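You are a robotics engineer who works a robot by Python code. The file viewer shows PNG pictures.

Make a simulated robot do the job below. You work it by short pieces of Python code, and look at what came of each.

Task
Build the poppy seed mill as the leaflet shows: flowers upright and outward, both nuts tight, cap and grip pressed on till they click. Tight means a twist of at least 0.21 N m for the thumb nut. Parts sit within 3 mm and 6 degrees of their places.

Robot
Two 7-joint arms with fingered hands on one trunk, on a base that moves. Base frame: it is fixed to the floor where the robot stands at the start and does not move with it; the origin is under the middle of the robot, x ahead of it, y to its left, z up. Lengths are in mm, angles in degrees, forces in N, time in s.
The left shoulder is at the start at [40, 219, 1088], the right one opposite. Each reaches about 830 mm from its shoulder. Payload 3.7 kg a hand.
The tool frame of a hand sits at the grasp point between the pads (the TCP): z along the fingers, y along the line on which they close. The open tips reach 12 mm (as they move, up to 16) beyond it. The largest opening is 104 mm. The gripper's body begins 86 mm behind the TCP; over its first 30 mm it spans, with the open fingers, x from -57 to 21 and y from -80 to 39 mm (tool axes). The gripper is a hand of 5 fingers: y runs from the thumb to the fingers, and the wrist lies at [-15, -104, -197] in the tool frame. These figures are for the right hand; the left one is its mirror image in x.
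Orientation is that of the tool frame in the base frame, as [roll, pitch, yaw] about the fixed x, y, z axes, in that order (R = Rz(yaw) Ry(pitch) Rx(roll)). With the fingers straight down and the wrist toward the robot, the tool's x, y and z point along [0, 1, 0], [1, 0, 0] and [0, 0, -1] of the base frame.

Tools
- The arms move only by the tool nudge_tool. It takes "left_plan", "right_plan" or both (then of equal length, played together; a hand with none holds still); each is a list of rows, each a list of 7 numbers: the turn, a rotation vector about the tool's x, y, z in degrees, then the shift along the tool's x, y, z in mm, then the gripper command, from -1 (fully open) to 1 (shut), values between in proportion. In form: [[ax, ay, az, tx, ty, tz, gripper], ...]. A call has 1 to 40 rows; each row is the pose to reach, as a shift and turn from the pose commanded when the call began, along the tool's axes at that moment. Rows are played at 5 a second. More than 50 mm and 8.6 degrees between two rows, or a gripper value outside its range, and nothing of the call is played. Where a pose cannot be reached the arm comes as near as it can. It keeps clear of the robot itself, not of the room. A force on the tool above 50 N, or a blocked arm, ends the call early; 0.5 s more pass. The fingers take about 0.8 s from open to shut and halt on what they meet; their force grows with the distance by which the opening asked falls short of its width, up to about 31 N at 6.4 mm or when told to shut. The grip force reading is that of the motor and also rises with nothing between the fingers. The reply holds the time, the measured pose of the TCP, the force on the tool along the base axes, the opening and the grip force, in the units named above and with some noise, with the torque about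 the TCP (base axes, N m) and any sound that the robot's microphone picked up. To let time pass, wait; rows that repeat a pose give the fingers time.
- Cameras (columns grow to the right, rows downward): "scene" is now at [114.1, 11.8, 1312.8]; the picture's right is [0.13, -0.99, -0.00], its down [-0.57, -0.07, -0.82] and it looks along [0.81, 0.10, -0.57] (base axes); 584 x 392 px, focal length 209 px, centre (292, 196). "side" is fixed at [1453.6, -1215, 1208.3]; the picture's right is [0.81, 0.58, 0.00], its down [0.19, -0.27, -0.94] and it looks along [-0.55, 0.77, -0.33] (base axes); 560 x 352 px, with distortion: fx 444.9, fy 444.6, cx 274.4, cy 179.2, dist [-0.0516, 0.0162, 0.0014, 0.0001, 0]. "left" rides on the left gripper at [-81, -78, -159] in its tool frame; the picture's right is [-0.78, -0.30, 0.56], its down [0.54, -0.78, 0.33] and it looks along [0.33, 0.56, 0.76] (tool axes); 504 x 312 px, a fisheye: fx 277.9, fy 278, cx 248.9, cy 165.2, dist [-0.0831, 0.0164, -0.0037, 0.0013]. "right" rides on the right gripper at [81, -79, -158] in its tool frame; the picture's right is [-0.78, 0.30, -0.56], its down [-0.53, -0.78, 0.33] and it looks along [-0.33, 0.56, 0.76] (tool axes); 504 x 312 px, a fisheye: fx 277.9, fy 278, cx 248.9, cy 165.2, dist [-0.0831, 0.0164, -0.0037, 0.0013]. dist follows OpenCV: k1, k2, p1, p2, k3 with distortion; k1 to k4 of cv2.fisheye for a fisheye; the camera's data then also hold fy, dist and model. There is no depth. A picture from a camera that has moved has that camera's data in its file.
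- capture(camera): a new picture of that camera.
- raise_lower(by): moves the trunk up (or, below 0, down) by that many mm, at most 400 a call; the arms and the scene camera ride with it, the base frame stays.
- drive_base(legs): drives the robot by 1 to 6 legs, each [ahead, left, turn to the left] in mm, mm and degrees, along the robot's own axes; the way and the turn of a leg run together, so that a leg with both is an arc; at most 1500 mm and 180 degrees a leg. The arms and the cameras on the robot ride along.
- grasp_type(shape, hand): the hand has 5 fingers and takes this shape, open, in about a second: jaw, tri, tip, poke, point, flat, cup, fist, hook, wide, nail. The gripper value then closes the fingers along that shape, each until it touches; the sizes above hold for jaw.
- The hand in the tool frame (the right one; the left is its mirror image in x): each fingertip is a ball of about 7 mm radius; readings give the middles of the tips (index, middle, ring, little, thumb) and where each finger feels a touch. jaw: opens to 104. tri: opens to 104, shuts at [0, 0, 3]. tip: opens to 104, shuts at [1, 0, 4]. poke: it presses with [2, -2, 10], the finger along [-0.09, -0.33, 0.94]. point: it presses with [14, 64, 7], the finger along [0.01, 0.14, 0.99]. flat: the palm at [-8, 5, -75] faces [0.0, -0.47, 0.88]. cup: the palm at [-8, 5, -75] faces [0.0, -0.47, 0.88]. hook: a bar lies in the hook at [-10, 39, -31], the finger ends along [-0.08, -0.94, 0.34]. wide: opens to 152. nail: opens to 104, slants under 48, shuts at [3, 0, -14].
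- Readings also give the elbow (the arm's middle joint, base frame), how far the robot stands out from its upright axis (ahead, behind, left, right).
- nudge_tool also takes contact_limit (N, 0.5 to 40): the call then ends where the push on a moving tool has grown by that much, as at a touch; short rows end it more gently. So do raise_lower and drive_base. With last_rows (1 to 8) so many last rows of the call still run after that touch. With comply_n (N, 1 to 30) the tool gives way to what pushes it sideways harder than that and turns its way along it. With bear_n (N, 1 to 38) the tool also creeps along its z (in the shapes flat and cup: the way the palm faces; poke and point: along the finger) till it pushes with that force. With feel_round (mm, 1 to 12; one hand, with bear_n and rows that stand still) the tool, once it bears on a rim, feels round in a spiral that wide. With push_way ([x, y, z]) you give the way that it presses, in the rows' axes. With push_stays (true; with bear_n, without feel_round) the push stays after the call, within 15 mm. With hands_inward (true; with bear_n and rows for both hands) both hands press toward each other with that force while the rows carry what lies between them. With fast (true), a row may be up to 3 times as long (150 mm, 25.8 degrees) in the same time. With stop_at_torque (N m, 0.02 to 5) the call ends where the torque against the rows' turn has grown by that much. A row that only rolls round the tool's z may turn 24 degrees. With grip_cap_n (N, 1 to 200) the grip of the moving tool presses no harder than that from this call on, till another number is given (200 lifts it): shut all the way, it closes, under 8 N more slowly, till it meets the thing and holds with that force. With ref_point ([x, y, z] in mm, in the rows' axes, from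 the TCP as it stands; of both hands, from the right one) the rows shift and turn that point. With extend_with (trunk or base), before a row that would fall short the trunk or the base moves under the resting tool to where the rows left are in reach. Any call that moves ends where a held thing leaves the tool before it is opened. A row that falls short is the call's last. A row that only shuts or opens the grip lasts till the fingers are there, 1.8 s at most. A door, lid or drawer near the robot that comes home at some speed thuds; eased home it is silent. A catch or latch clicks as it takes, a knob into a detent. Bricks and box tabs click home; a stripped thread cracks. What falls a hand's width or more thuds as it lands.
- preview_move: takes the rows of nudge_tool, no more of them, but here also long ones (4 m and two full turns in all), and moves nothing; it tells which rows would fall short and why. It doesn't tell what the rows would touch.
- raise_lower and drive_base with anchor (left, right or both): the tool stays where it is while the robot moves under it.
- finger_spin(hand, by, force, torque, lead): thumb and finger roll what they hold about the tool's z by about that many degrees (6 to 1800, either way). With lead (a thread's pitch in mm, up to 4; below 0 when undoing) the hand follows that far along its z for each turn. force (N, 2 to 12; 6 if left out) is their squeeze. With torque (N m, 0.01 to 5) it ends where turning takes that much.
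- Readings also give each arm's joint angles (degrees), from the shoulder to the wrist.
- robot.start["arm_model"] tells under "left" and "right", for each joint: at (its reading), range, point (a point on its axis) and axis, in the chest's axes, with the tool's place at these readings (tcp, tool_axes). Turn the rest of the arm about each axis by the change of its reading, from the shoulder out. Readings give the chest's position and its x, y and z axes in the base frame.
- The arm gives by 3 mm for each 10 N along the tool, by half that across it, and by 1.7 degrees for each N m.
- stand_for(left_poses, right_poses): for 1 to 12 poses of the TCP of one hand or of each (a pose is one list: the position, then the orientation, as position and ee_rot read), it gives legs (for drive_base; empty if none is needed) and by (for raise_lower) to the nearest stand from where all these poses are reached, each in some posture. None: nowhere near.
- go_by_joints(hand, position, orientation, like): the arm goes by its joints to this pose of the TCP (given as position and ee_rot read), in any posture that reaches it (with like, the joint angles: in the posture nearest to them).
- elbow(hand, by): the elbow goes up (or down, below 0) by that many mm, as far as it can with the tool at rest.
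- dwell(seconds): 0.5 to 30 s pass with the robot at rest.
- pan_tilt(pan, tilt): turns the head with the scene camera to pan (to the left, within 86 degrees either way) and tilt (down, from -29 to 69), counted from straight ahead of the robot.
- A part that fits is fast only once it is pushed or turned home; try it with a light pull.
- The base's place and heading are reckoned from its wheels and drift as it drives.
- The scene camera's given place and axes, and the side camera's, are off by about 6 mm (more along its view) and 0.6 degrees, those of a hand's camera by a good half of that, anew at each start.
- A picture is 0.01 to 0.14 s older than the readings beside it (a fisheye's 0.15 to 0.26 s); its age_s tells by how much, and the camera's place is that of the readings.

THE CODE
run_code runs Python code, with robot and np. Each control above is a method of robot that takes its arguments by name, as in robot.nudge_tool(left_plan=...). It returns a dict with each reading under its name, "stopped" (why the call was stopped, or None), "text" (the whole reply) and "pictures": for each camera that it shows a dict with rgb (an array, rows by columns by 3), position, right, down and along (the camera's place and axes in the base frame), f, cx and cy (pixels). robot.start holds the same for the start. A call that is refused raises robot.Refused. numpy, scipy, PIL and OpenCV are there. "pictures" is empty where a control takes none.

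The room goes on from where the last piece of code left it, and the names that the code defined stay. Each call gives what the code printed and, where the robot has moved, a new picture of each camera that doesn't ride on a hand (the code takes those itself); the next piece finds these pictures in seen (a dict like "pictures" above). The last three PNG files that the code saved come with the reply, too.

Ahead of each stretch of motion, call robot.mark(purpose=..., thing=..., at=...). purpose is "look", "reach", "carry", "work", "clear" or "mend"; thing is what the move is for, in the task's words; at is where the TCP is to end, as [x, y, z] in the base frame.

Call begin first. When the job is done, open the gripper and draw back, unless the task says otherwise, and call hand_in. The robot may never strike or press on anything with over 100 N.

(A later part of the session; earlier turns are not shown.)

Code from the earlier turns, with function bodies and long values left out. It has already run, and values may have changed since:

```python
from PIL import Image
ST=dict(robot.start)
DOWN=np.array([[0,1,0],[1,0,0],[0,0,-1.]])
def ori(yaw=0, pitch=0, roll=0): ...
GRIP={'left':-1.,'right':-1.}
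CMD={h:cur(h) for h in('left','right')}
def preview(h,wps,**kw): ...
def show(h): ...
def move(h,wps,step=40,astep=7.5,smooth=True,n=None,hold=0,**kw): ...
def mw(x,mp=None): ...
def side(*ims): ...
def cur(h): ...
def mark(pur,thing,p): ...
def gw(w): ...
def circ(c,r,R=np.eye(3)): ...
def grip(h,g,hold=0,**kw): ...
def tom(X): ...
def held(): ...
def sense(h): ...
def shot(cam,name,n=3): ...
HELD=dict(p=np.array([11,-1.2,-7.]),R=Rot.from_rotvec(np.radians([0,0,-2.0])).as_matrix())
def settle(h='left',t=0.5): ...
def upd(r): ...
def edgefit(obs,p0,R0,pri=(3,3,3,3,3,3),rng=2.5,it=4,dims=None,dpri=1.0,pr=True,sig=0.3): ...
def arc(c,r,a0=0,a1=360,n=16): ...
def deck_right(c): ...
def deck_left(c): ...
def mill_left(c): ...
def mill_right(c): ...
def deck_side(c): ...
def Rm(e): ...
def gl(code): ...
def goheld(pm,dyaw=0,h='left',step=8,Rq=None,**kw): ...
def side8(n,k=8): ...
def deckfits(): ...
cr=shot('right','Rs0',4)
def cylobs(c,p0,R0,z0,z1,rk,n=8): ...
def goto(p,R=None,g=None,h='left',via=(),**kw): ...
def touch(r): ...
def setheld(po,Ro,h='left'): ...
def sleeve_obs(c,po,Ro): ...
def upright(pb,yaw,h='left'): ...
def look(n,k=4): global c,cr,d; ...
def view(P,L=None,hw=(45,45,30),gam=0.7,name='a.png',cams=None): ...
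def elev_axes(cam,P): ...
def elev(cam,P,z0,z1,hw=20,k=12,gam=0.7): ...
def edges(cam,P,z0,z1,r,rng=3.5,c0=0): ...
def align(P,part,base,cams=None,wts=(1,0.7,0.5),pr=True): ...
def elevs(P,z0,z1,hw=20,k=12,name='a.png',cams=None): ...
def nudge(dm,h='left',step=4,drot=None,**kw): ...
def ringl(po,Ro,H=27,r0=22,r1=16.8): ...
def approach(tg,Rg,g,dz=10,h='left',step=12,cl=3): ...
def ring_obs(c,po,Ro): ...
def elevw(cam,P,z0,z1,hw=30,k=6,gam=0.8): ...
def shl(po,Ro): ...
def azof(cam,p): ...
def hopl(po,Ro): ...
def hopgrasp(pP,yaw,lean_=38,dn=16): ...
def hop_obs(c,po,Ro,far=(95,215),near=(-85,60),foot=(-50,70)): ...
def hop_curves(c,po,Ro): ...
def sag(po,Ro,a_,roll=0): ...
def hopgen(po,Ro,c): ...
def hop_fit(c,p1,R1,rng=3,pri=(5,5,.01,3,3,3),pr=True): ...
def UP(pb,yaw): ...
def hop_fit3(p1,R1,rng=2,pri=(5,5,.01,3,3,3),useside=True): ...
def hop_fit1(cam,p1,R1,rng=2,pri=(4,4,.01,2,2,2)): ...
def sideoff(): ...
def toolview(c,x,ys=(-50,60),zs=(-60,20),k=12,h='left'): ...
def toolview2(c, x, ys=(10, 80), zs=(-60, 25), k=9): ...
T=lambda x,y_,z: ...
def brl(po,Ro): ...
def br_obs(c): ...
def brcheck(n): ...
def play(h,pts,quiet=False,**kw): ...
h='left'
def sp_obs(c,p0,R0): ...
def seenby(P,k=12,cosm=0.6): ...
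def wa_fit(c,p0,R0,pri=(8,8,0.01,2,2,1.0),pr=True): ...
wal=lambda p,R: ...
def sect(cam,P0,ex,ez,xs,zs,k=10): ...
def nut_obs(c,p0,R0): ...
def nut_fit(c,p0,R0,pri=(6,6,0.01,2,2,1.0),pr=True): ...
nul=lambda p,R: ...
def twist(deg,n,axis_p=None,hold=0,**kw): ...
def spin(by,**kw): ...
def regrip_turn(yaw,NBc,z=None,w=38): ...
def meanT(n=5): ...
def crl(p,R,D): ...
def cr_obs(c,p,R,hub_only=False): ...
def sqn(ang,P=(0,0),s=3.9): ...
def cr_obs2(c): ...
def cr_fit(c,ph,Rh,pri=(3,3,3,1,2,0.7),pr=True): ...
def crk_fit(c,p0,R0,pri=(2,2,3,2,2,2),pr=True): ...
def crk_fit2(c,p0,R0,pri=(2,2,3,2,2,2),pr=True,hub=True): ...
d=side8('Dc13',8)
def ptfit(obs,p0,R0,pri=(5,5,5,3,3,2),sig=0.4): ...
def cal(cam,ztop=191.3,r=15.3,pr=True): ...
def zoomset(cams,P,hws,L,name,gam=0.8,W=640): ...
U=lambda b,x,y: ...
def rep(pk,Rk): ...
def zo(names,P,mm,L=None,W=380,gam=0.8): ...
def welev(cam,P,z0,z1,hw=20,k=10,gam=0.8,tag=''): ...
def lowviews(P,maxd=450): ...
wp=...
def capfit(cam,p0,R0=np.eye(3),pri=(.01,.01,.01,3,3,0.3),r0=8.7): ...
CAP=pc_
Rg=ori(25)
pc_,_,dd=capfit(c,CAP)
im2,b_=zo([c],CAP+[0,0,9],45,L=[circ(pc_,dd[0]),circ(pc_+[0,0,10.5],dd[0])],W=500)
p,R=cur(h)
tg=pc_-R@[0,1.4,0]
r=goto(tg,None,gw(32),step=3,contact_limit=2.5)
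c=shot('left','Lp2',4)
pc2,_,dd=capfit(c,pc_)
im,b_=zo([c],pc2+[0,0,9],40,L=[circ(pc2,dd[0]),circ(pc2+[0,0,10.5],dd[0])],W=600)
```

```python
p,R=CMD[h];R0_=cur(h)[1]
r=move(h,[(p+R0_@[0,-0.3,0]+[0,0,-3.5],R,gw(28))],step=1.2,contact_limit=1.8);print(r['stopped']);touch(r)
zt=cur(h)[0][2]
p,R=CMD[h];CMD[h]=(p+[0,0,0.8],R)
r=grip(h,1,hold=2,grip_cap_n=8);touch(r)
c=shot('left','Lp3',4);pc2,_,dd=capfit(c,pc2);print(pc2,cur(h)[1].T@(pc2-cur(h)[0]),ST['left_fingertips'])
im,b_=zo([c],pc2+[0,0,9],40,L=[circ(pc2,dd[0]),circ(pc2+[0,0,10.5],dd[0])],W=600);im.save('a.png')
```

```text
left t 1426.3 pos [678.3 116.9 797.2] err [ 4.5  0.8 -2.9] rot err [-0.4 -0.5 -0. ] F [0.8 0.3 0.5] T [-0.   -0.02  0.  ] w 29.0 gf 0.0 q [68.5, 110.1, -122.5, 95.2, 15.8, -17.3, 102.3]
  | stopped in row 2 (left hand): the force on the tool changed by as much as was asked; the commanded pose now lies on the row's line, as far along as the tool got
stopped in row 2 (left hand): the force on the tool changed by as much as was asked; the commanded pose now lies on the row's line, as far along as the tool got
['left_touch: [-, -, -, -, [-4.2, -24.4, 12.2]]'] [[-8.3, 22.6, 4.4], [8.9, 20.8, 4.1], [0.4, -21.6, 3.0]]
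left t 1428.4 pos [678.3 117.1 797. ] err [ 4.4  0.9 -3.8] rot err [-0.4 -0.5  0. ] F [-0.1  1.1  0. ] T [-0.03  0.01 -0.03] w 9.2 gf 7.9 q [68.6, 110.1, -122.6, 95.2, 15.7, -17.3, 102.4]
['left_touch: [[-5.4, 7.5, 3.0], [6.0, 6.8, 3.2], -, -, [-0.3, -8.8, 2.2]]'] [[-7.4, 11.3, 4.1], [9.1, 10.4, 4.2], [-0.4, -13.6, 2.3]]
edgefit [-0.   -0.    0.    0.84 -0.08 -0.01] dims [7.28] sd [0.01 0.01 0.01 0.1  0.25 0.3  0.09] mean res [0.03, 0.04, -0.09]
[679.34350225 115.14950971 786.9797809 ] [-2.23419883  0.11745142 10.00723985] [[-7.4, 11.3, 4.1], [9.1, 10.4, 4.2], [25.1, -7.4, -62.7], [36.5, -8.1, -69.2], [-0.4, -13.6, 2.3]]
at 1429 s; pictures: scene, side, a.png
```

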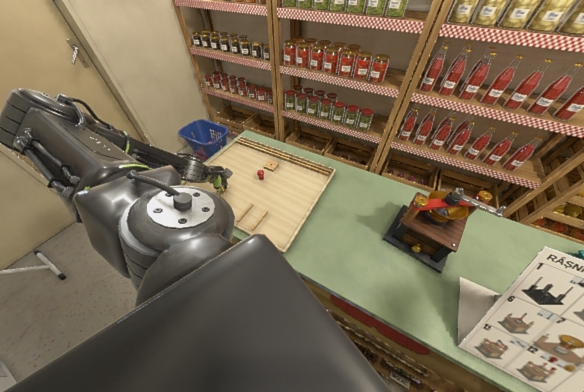

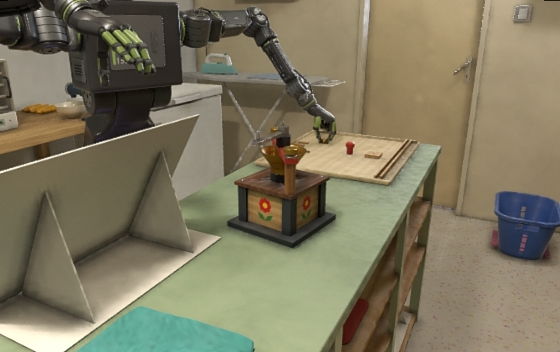

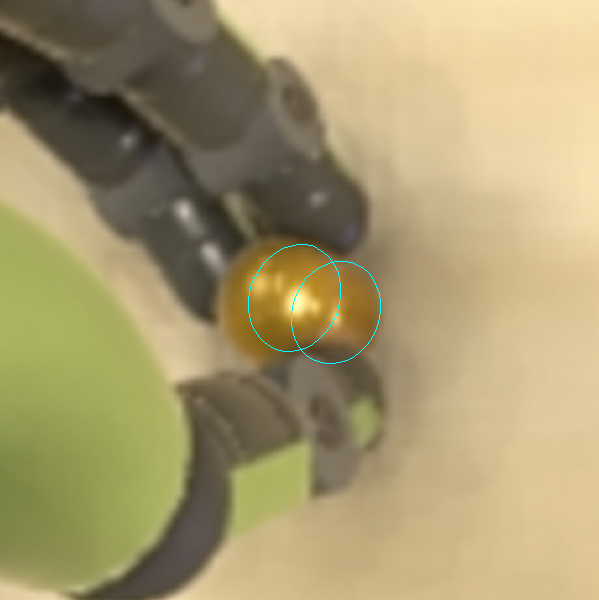

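```python
mark('carry','cap',mw([0,0,240]))
r=nudge([0,0,32],step=8,contact_limit=4);touch(r)
HELD.update(p=np.array([0,0.2,11.5]),R=DOWN.T@np.eye(3)@np.eye(3))
p,R=cur(h);HELD['R']=R.T
c=shot('left','Lp4',4);po,Ro=held()
L=[circ(po,8.8,Ro),circ(po+Ro@[0,0,10.5],8.8,Ro)]
im,b_=zo([c],po+[0,0,9],22,L=L,W=600);im2,b_=zo([c,'Lp3'],po+[0,0,9],22,W=600);side(im,im2).save('a.png')
wp=[(np.array([715,-60,935.]),ori(22)),(np.array([790,-400,1050.]),ori(20)),(np.r_[mw([0,0,0])[:2],1052.],ori(20))]
r=preview(h,wp,step=40,astep=8)
```

```text
left t 1430.6 pos [675.2 116.6 830.3] err [ 1.3  0.4 -2.5] rot err [-0.4 -0.5 -0.1] F [-0.8  0.1 -0.1] T [-0.01  0.    0.  ] w 9.2 gf 8.0 q [58.4, 113.4, -111.2, 99.0, 23.3, -17.1, 96.5]
['left_touch: [[-5.3, 7.9, 3.1], [6.5, 7.3, 2.4], -, -, [0.9, -8.0, 1.3]]'] [[-7.4, 11.3, 4.1], [9.1, 10.4, 4.2], [-0.4, -13.6, 2.3]]
20 rows: every row is in reach
left fingertips at the last pose, as now bent (base frame): [[939.0, -446.0, 1049.0], [931.0, -431.0, 1049.0], [909.0, -425.0, 1118.0], [902.0, -415.0, 1123.0], [915.0, -451.0, 1050.0]]
at 1432 s; pictures: scene, side, a.png
```

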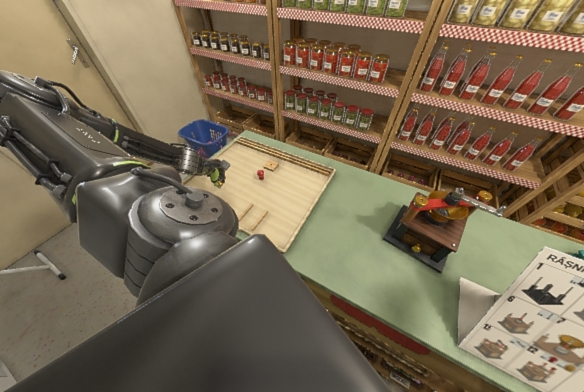

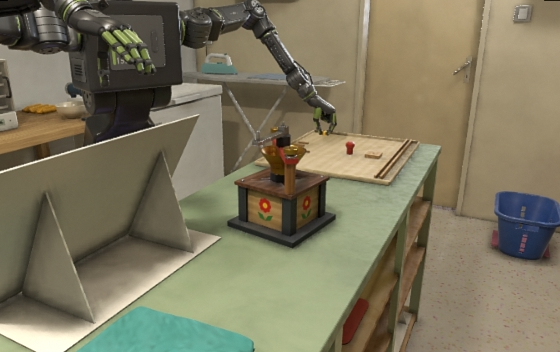

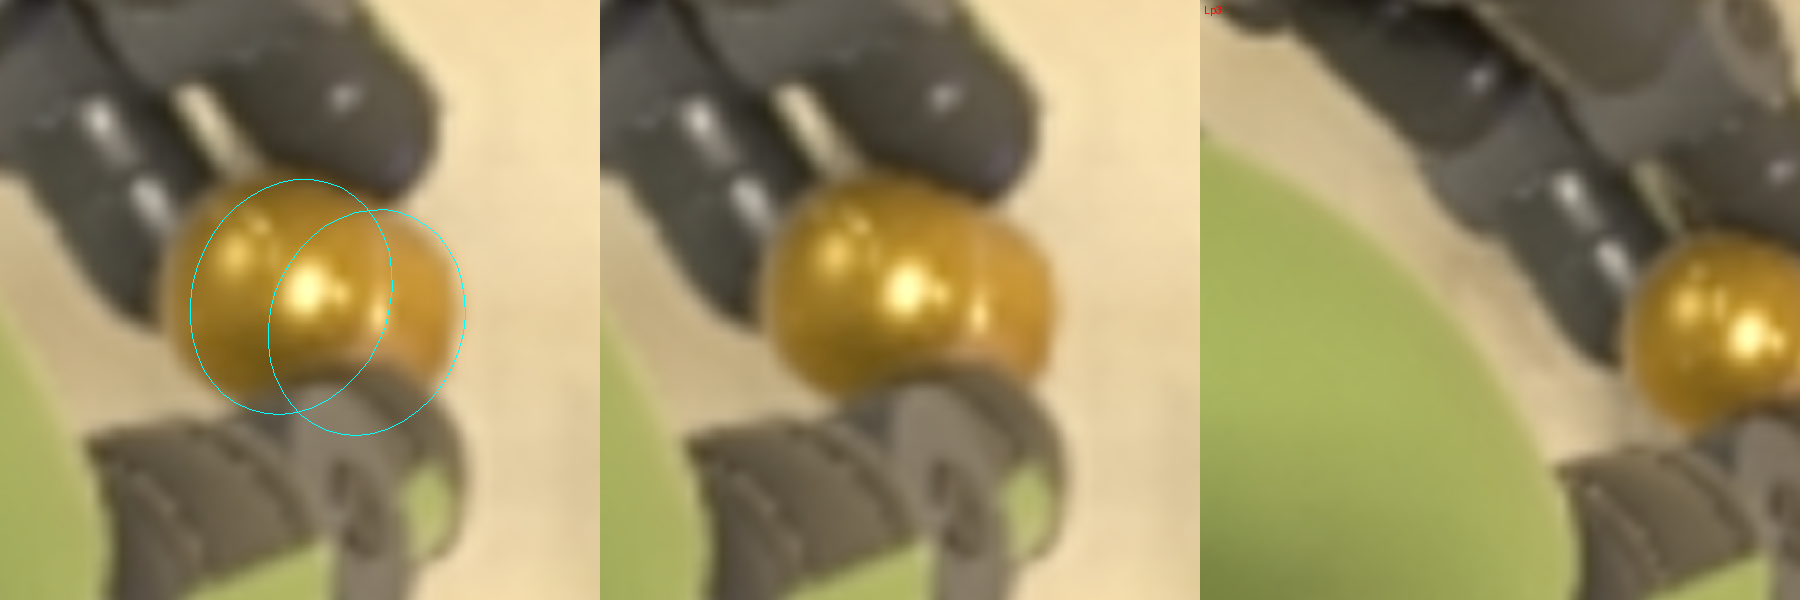

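```python
r=move(h,wp,step=40,astep=8);touch(r)
pt,Rt=upright(mw([0,0,231]),20)
r=goto(pt,Rt,step=5,contact_limit=2.5,hold=1);settle(h,0.5);show(h)
look('p5');cL,cR,cS=cal(c),cal(cr),cal(d)
po,Ro=held();print(tom(po))
L=[circ(po,8.8,Ro),circ(po+Ro@[0,0,10.5],8.8,Ro),circ(mw([0,0,223]),2.85)]
elevs([0,0],180,260,20,14,'a.png',cams=(cL,cR,cS))
bs=zoomset([c,cR,cS],mw([0,0,222]),[50,28,16],L,'b.png')
```

```text
left t 1438.9 pos [ 838.2 -596.4 1052.5] err [ 3.4 -1.3  0.5] rot err [-0.3 -0.2 -0.2] F [-0.6  0.8 -0.5] T [-0.04  0.01 -0.03] w 10.8 gf 8.0 q [95.0, 10.6, -89.3, 67.9, 56.9, -98.6, 96.6]
['left_touch: [[-5.7, 7.5, 2.0], [5.5, 6.9, 1.4], -, -, [-0.1, -8.2, 1.8]]'] [[-8.0, 9.3, 2.8], [9.1, 9.5, 2.2], [-0.4, -13.6, 2.3]]
left t 1440.2 pos [ 831.9 -593.7 1037.3] err [ 0.8  0.1 -0.4] rot err [-0.1 -0.4 -0.2] F [0.5 0.5 0.1] T [0.   0.01 0.03] w 10.3 gf 8.5 q [93.6, 10.8, -90.0, 69.8, 55.9, -99.0, 98.4]
left t 1440.8 pos [ 832.  -593.7 1037.4] err [ 0.9  0.1 -0.4] rot err [-0.1 -0.4 -0.2] F [ 0.4 -0.1 -0.5] T [-0.01 -0.01 -0.02] w 9.2 gf 8.1 q [93.6, 10.8, -90.0, 69.8, 55.9, -98.9, 98.3]
edgefit [ 0.   -0.    0.    0.93  1.53  0.32] dims [14.24] sd [0.01 0.01 0.01 0.47 0.95 1.87 0.15] mean res [-0.5, 0.13, 0.15, 0.62, 0.04]
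edgefit [-0.   -0.   -0.    0.37 -0.89  0.21] dims [15.36] sd [0.01 0.01 0.01 1.6  0.51 1.17 0.16] mean res [-0.04, 0.24, 0.17, -0.25, 0.66]
edgefit [ 0.   -0.    0.    0.9   0.44  0.01] dims [15.13] sd [0.01 0.01 0.01 0.88 1.85 0.54 0.19] mean res [-0.12, 0.03, 0.06, 0.66, -0.29]
[ -2.69653422   0.92343787 230.08953341]
at 1442 s; pictures: scene, side, a.png, b.png
```

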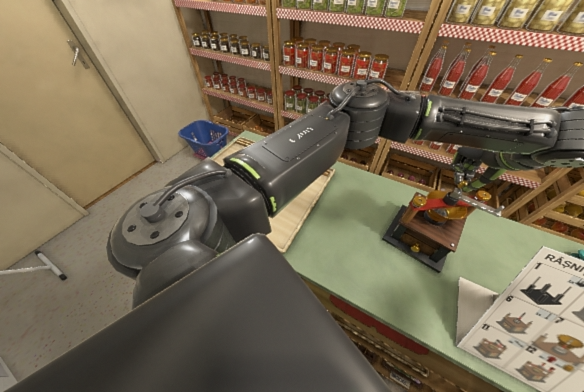

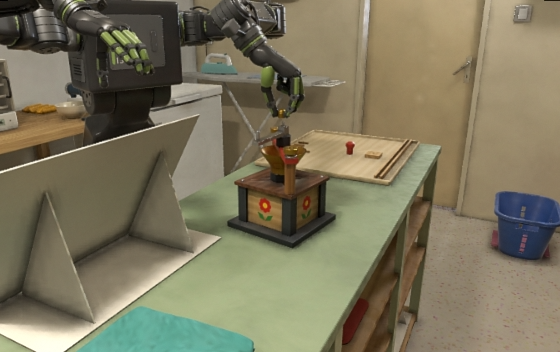

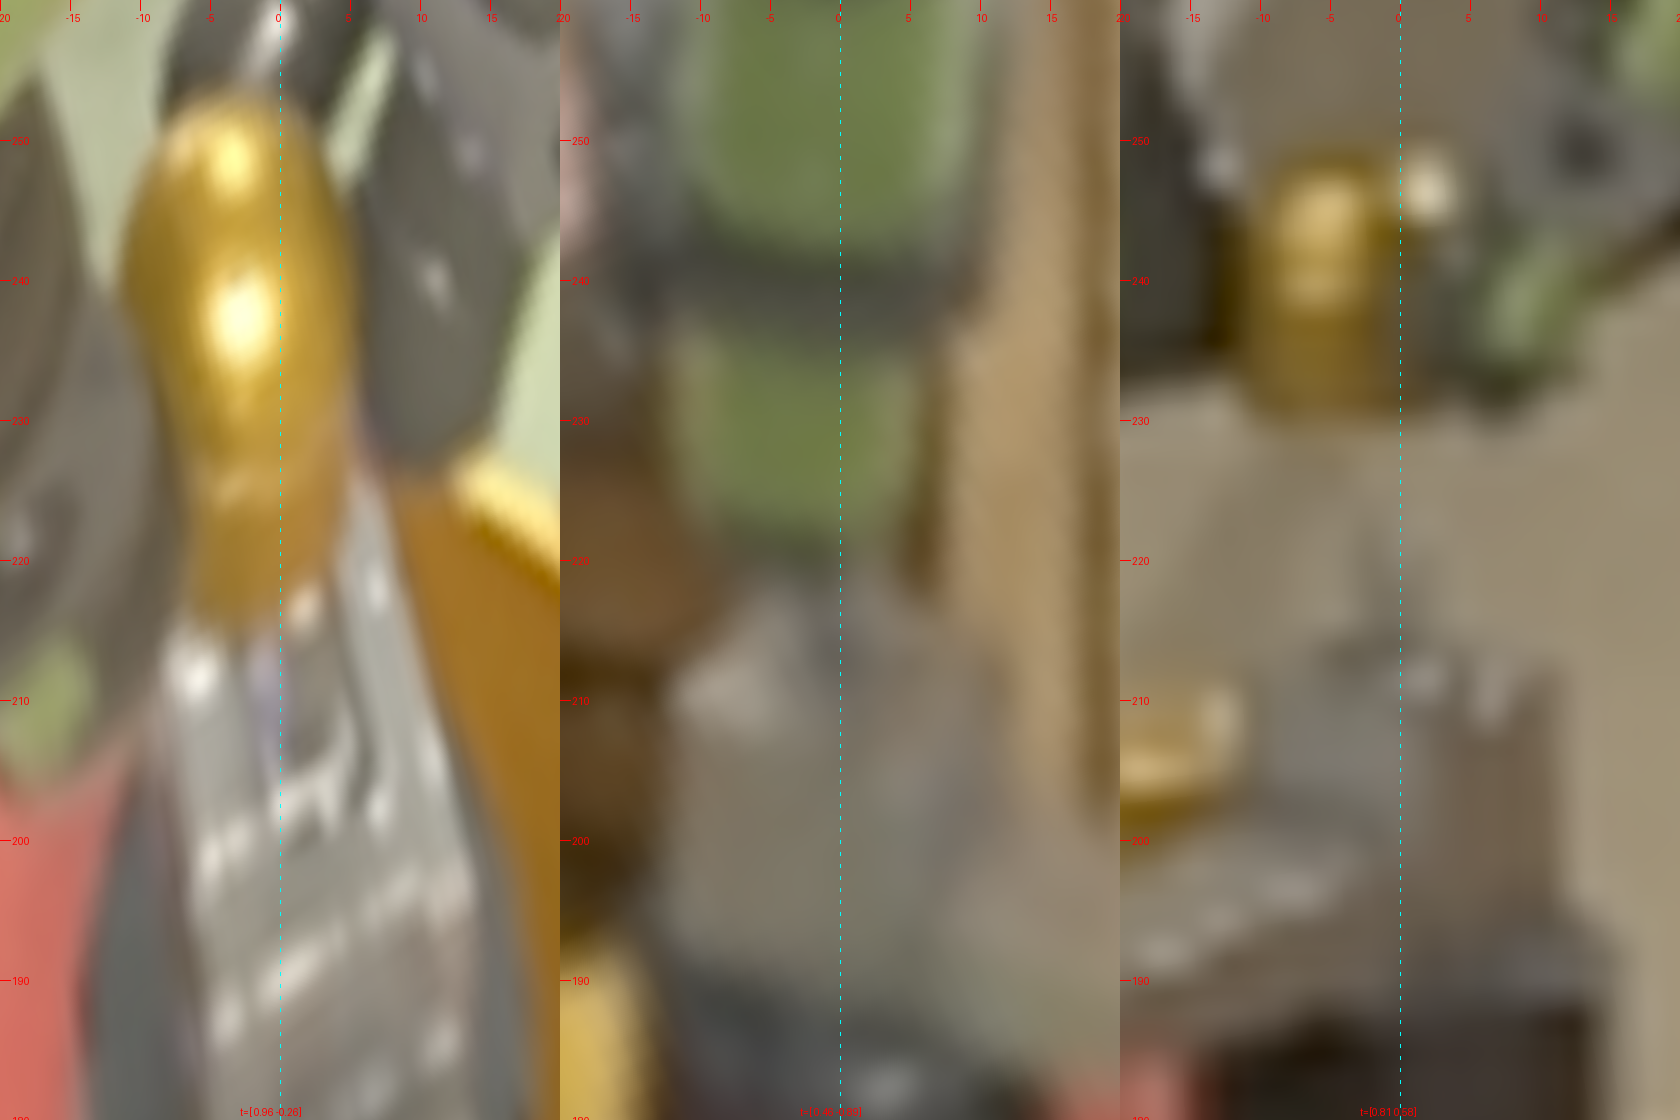

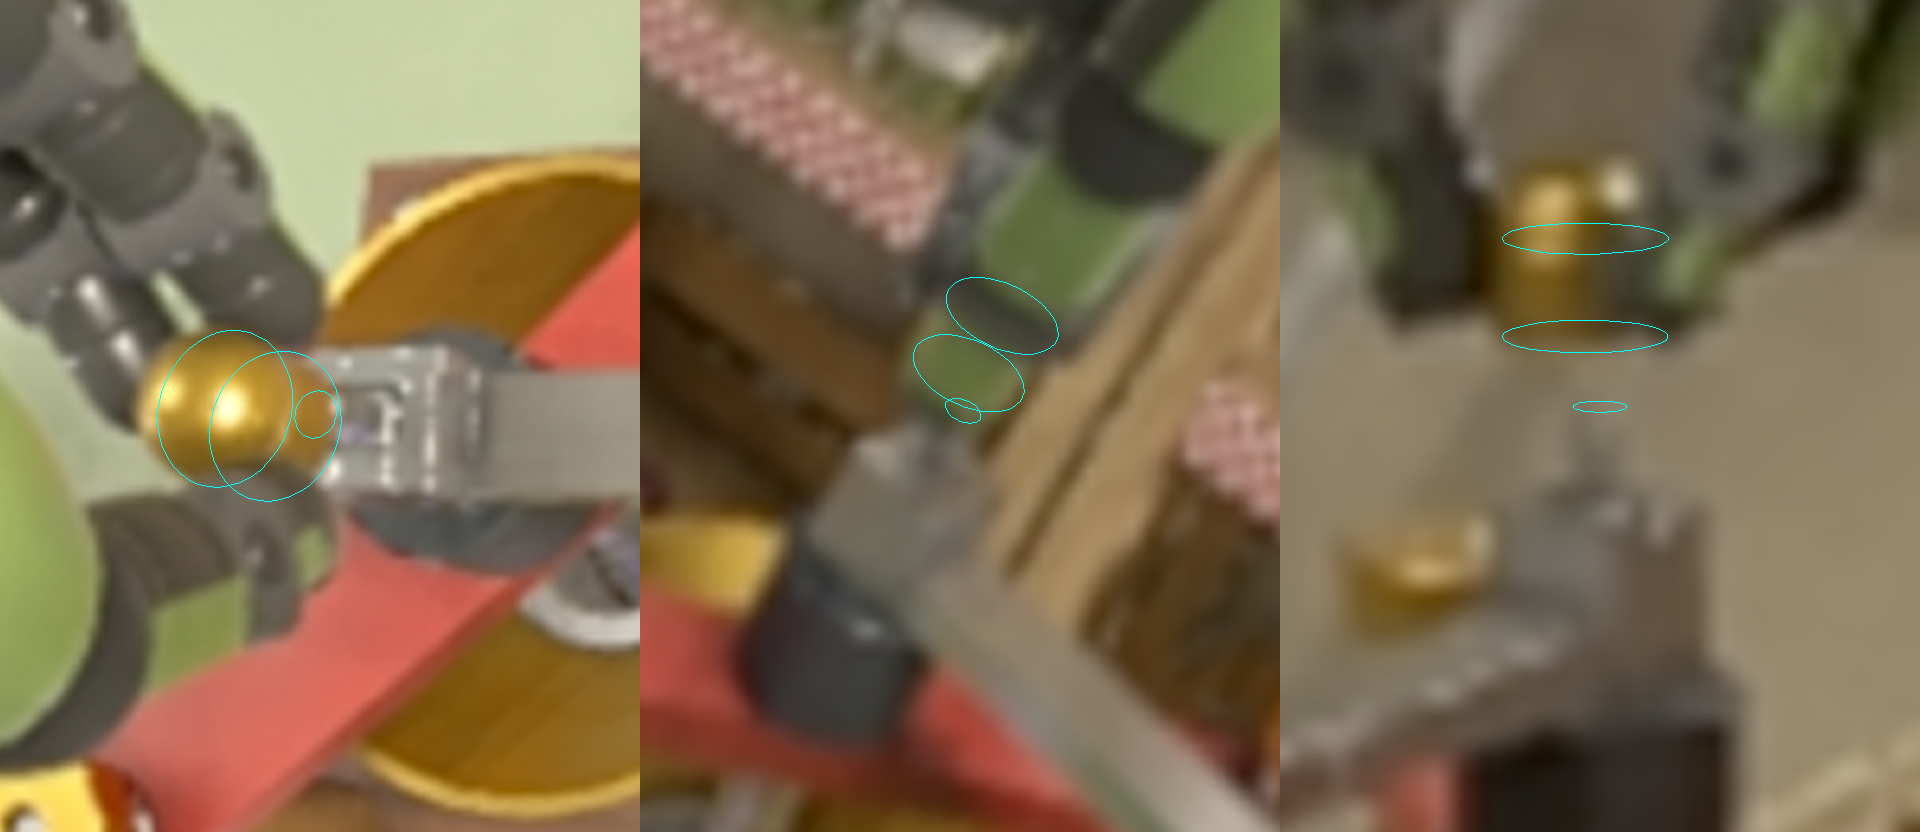

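```python
r=nudge([4.2,-1.4,-5],step=3,contact_limit=2.5,hold=1);settle(h,0.5);show(h)
look('p6');cR,cS=cal(cr,pr=False),cal(d,pr=False)
po,Ro=held();print(tom(po))
elevs([0,0],180,260,20,14,'a.png',cams=(c,cR,cS))
bs=zoomset([c,cR,cS],mw([0,0,222]),[50,28,16],[],'b.png')
```

```text
left t 1445.3 pos [ 837.5 -595.8 1033.6] err [2.5 0.1 0.9] rot err [ 0.  -0.5 -0.3] F [ 0.1  1.3 -0.5] T [ 0.03 -0.01 -0.01] w 7.6 gf 7.9 q [93.1, 10.3, -90.1, 68.1, 55.5, -98.0, 97.7]
left t 1445.9 pos [ 837.5 -595.7 1033.7] err [2.6 0.2 1. ] rot err [ 0.  -0.5 -0.3] F [-0.9  0.7 -0.1] T [-0.   -0.03  0.02] w 7.6 gf 7.9 q [93.1, 10.3, -90.1, 68.1, 55.5, -98.0, 97.7]
[3.11483428e+00 3.24916757e-02 2.26470268e+02]
at 1447 s; pictures: scene, side, a.png, b.png
```

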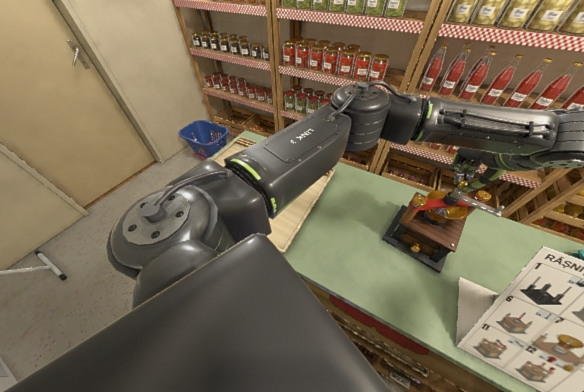

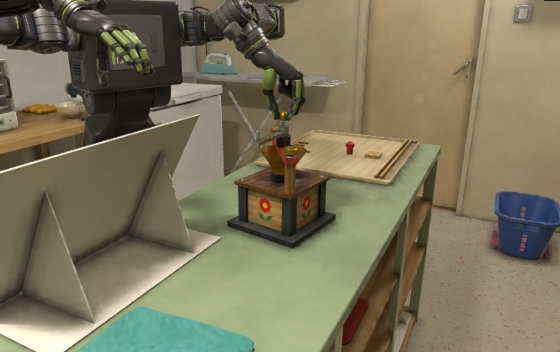

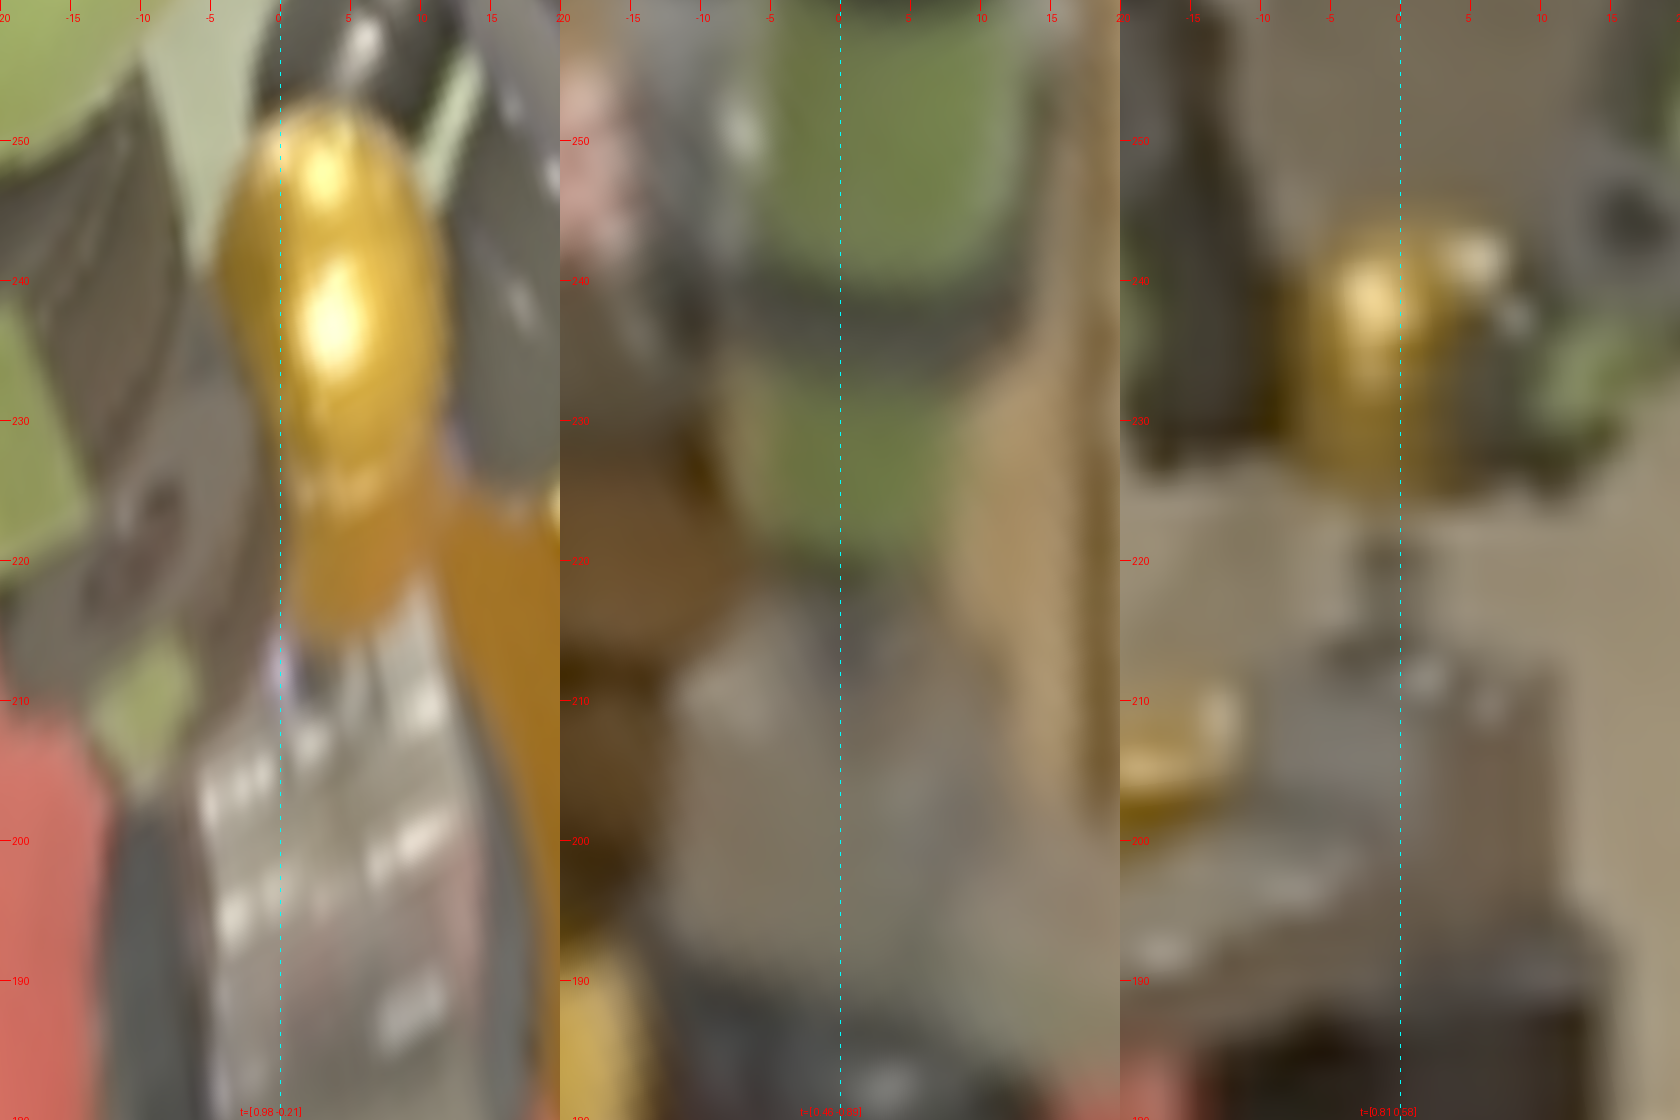

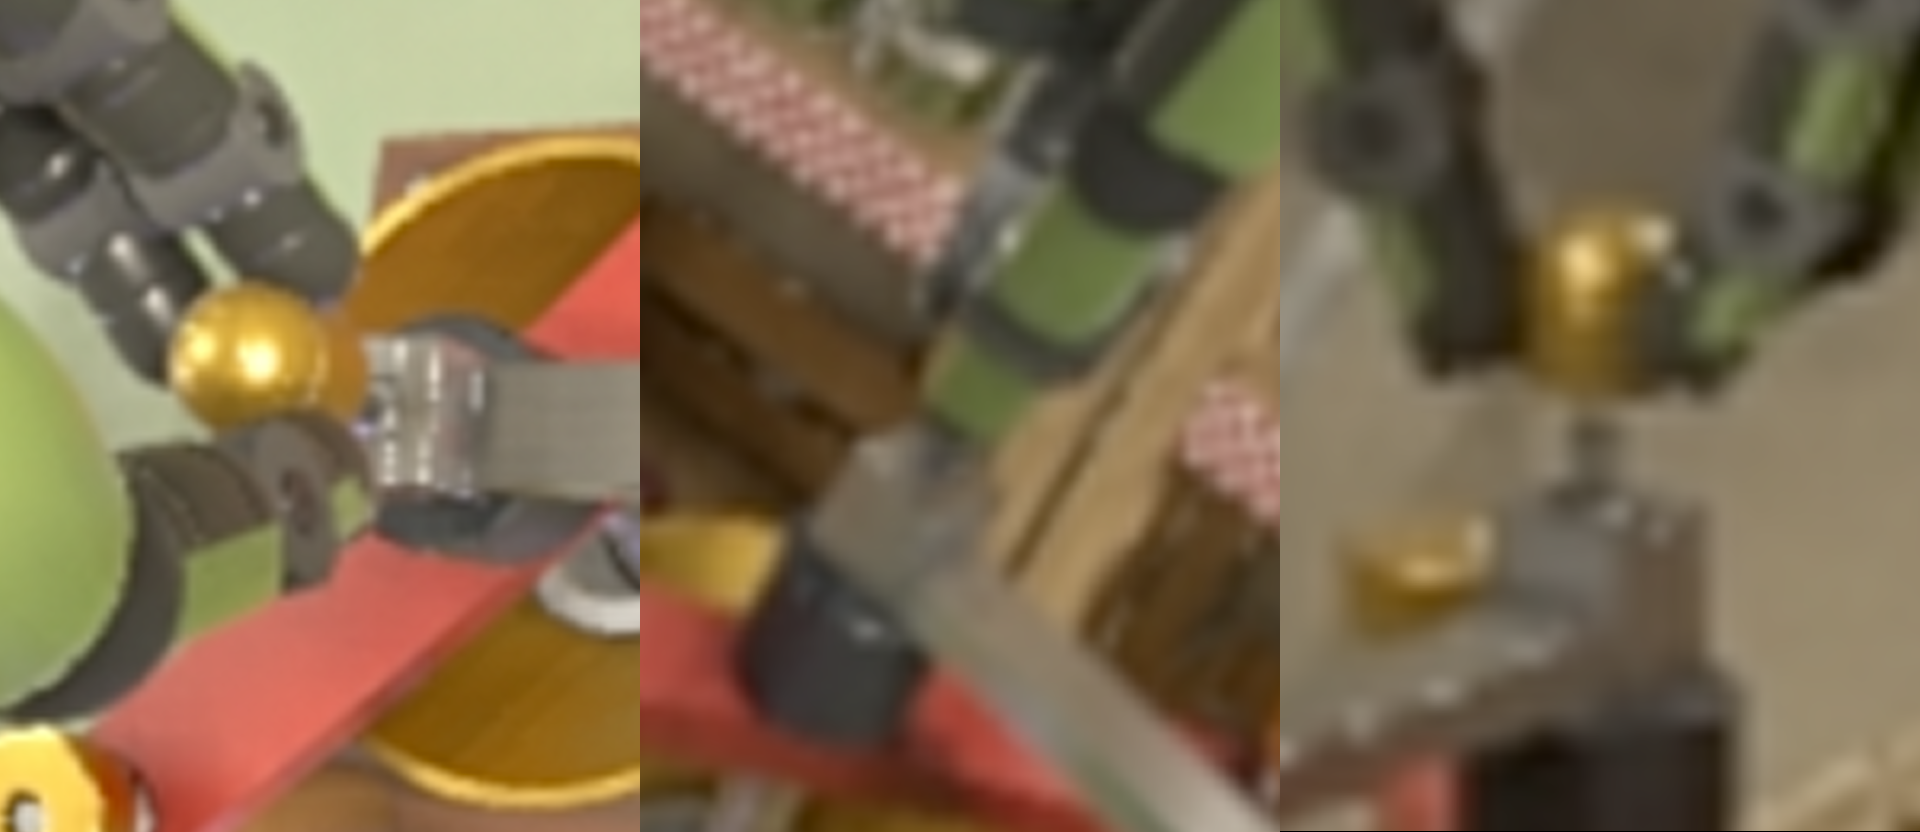

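```python
r=nudge([-1.2,0.2,-2],step=2,contact_limit=2.5,hold=1);settle(h,0.5);show(h)
look('p7');cR,cS=cal(cr,pr=False),cal(d,pr=False)
po,Ro=held();print(tom(po))
elevs([0,0],180,260,20,14,'a.png',cams=(c,cR,cS))
```

```text
left t 1449.9 pos [ 834.6 -594.6 1032.2] err [0.8 1.  1.4] rot err [-0.  -0.4 -0.3] F [ 0.5 -0.6 -1. ] T [ 0.05 -0.01  0.02] w 7.6 gf 7.9 q [92.9, 10.5, -90.2, 68.8, 55.4, -98.1, 98.1]
left t 1450.5 pos [ 834.6 -594.8 1032.2] err [0.7 0.8 1.4] rot err [-0.  -0.4 -0.3] F [-0.3  1.4 -1. ] T [0.   0.02 0.  ] w 7.6 gf 8.0 q [92.9, 10.5, -90.1, 68.8, 55.4, -98.1, 98.1]
[-1.10118959e-02  3.32979803e-01  2.24921995e+02]
at 1452 s; pictures: scene, side, a.png
```

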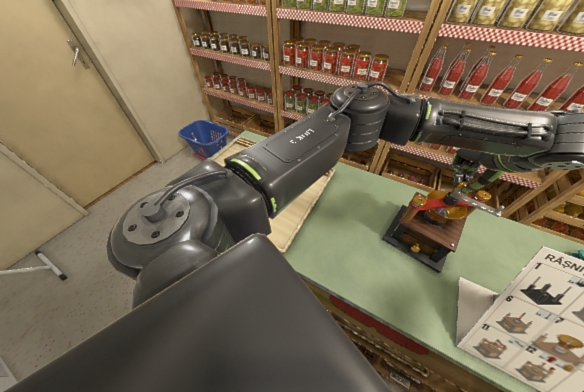

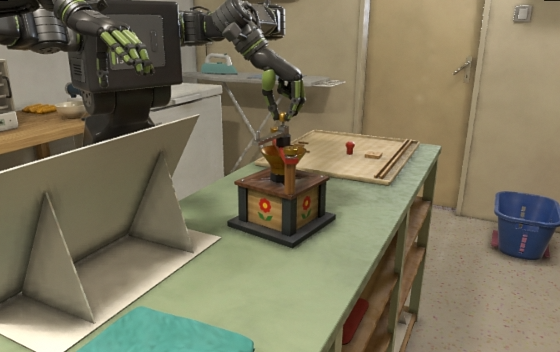

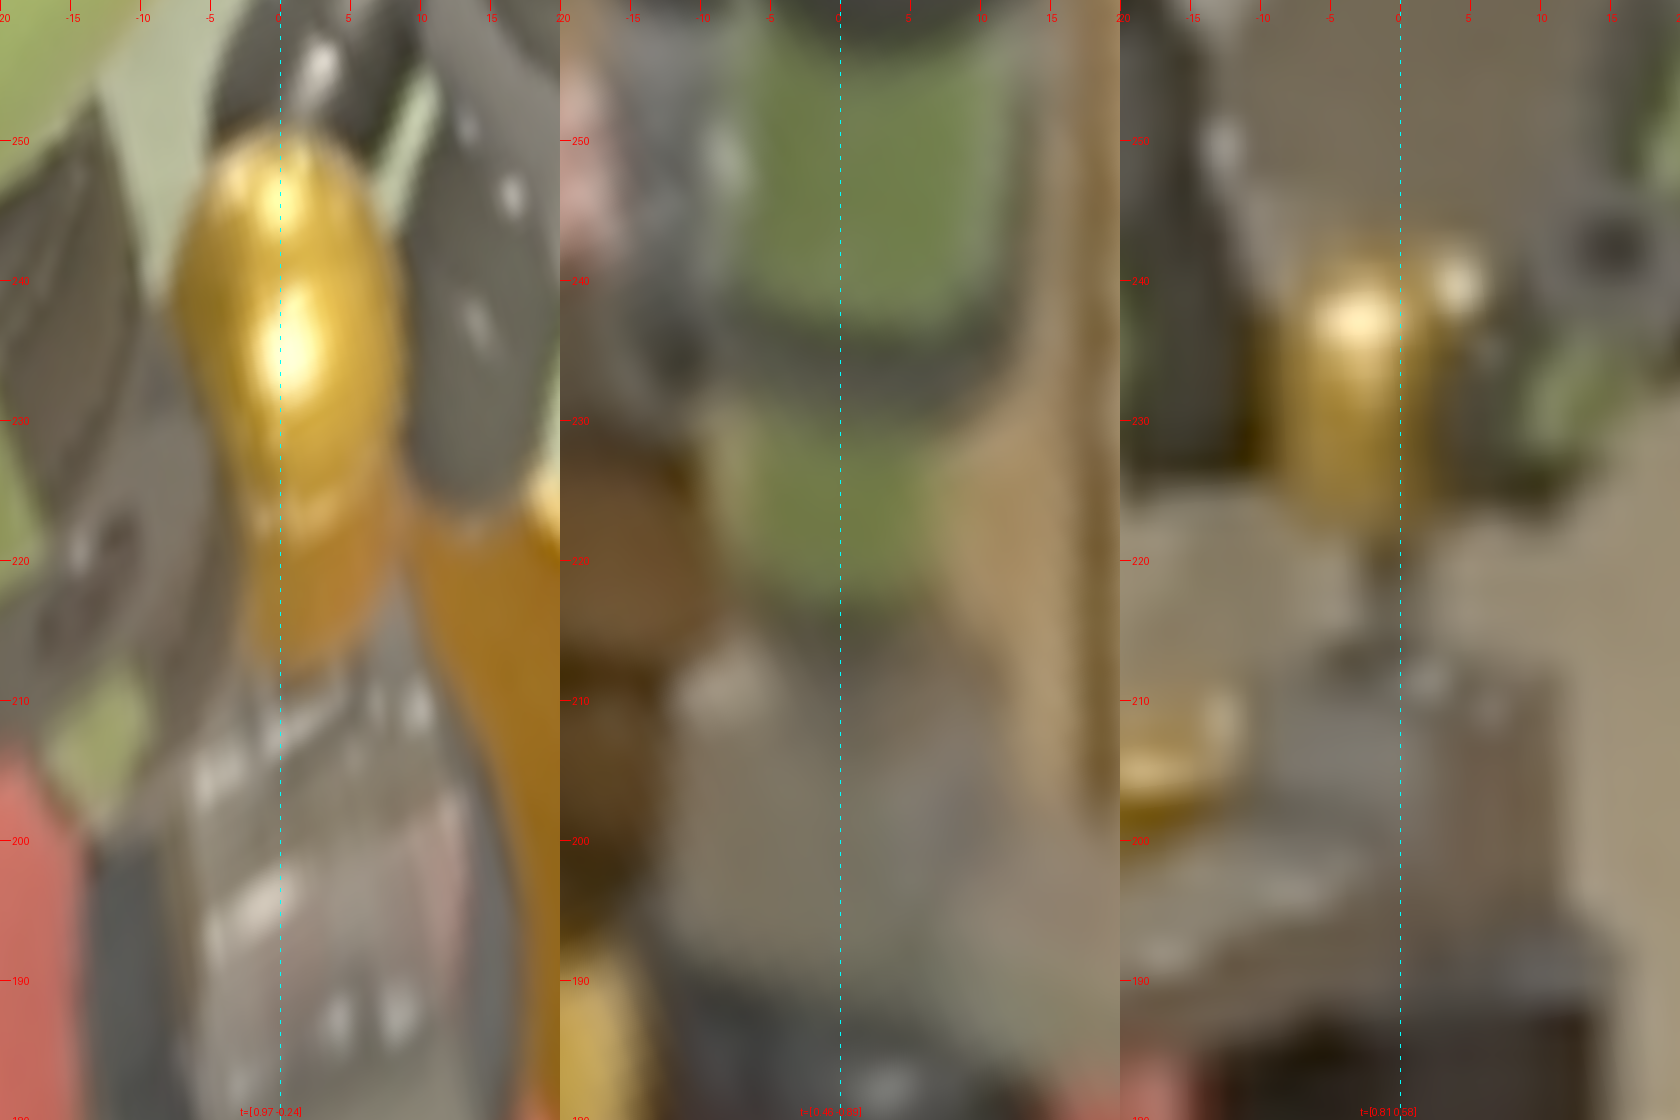

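```python
r=nudge([0.1,0,-14],step=1.5,contact_limit=3,hold=1);print(r['stopped']);settle(h,0.5);show(h);touch(r)
look('p8');cR,cS=cal(cr,pr=False),cal(d,pr=False)
po,Ro=held();print(tom(po))
elevs([0,0],180,260,20,14,'a.png',cams=(c,cR,cS))
```

```text
left t 1456.2 pos [ 835.4 -595.7 1021.1] err [ 1.4 -0.2  0. ] rot err [-0.  -0.5 -0.3] F [ 1.2 -0.4  1.2] T [-0.02  0.    0.02] w 7.6 gf 8.3 q [91.8, 10.5, -90.4, 68.9, 54.6, -97.5, 98.7]
  | stopped in row 10 (left hand): the force on the tool changed by as much as was asked; the commanded pose now lies on the row's line, as far along as the tool got
stopped in row 10 (left hand): the force on the tool changed by as much as was asked; the commanded pose now lies on the row's line, as far along as the tool got
left t 1456.9 pos [ 835.3 -595.7 1021. ] err [ 1.4 -0.2 -0.1] rot err [-0.  -0.5 -0.3] F [ 0.4 -1.2  1.4] T [-0.01  0.03 -0.01] w 7.6 gf 7.6 q [91.9, 10.5, -90.4, 68.9, 54.6, -97.6, 98.7]
['left_touch: [[-5.4, 6.8, 2.5], [5.4, 7.1, 3.1], -, -, [0.2, -8.4, 1.8]]'] [[-8.4, 11.0, 2.8], [8.6, 10.9, 3.5], [0.6, -12.1, 3.2]]
[  0.91738085  -0.35694228 213.72604569]
at 1458 s; pictures: scene, side, a.png
```

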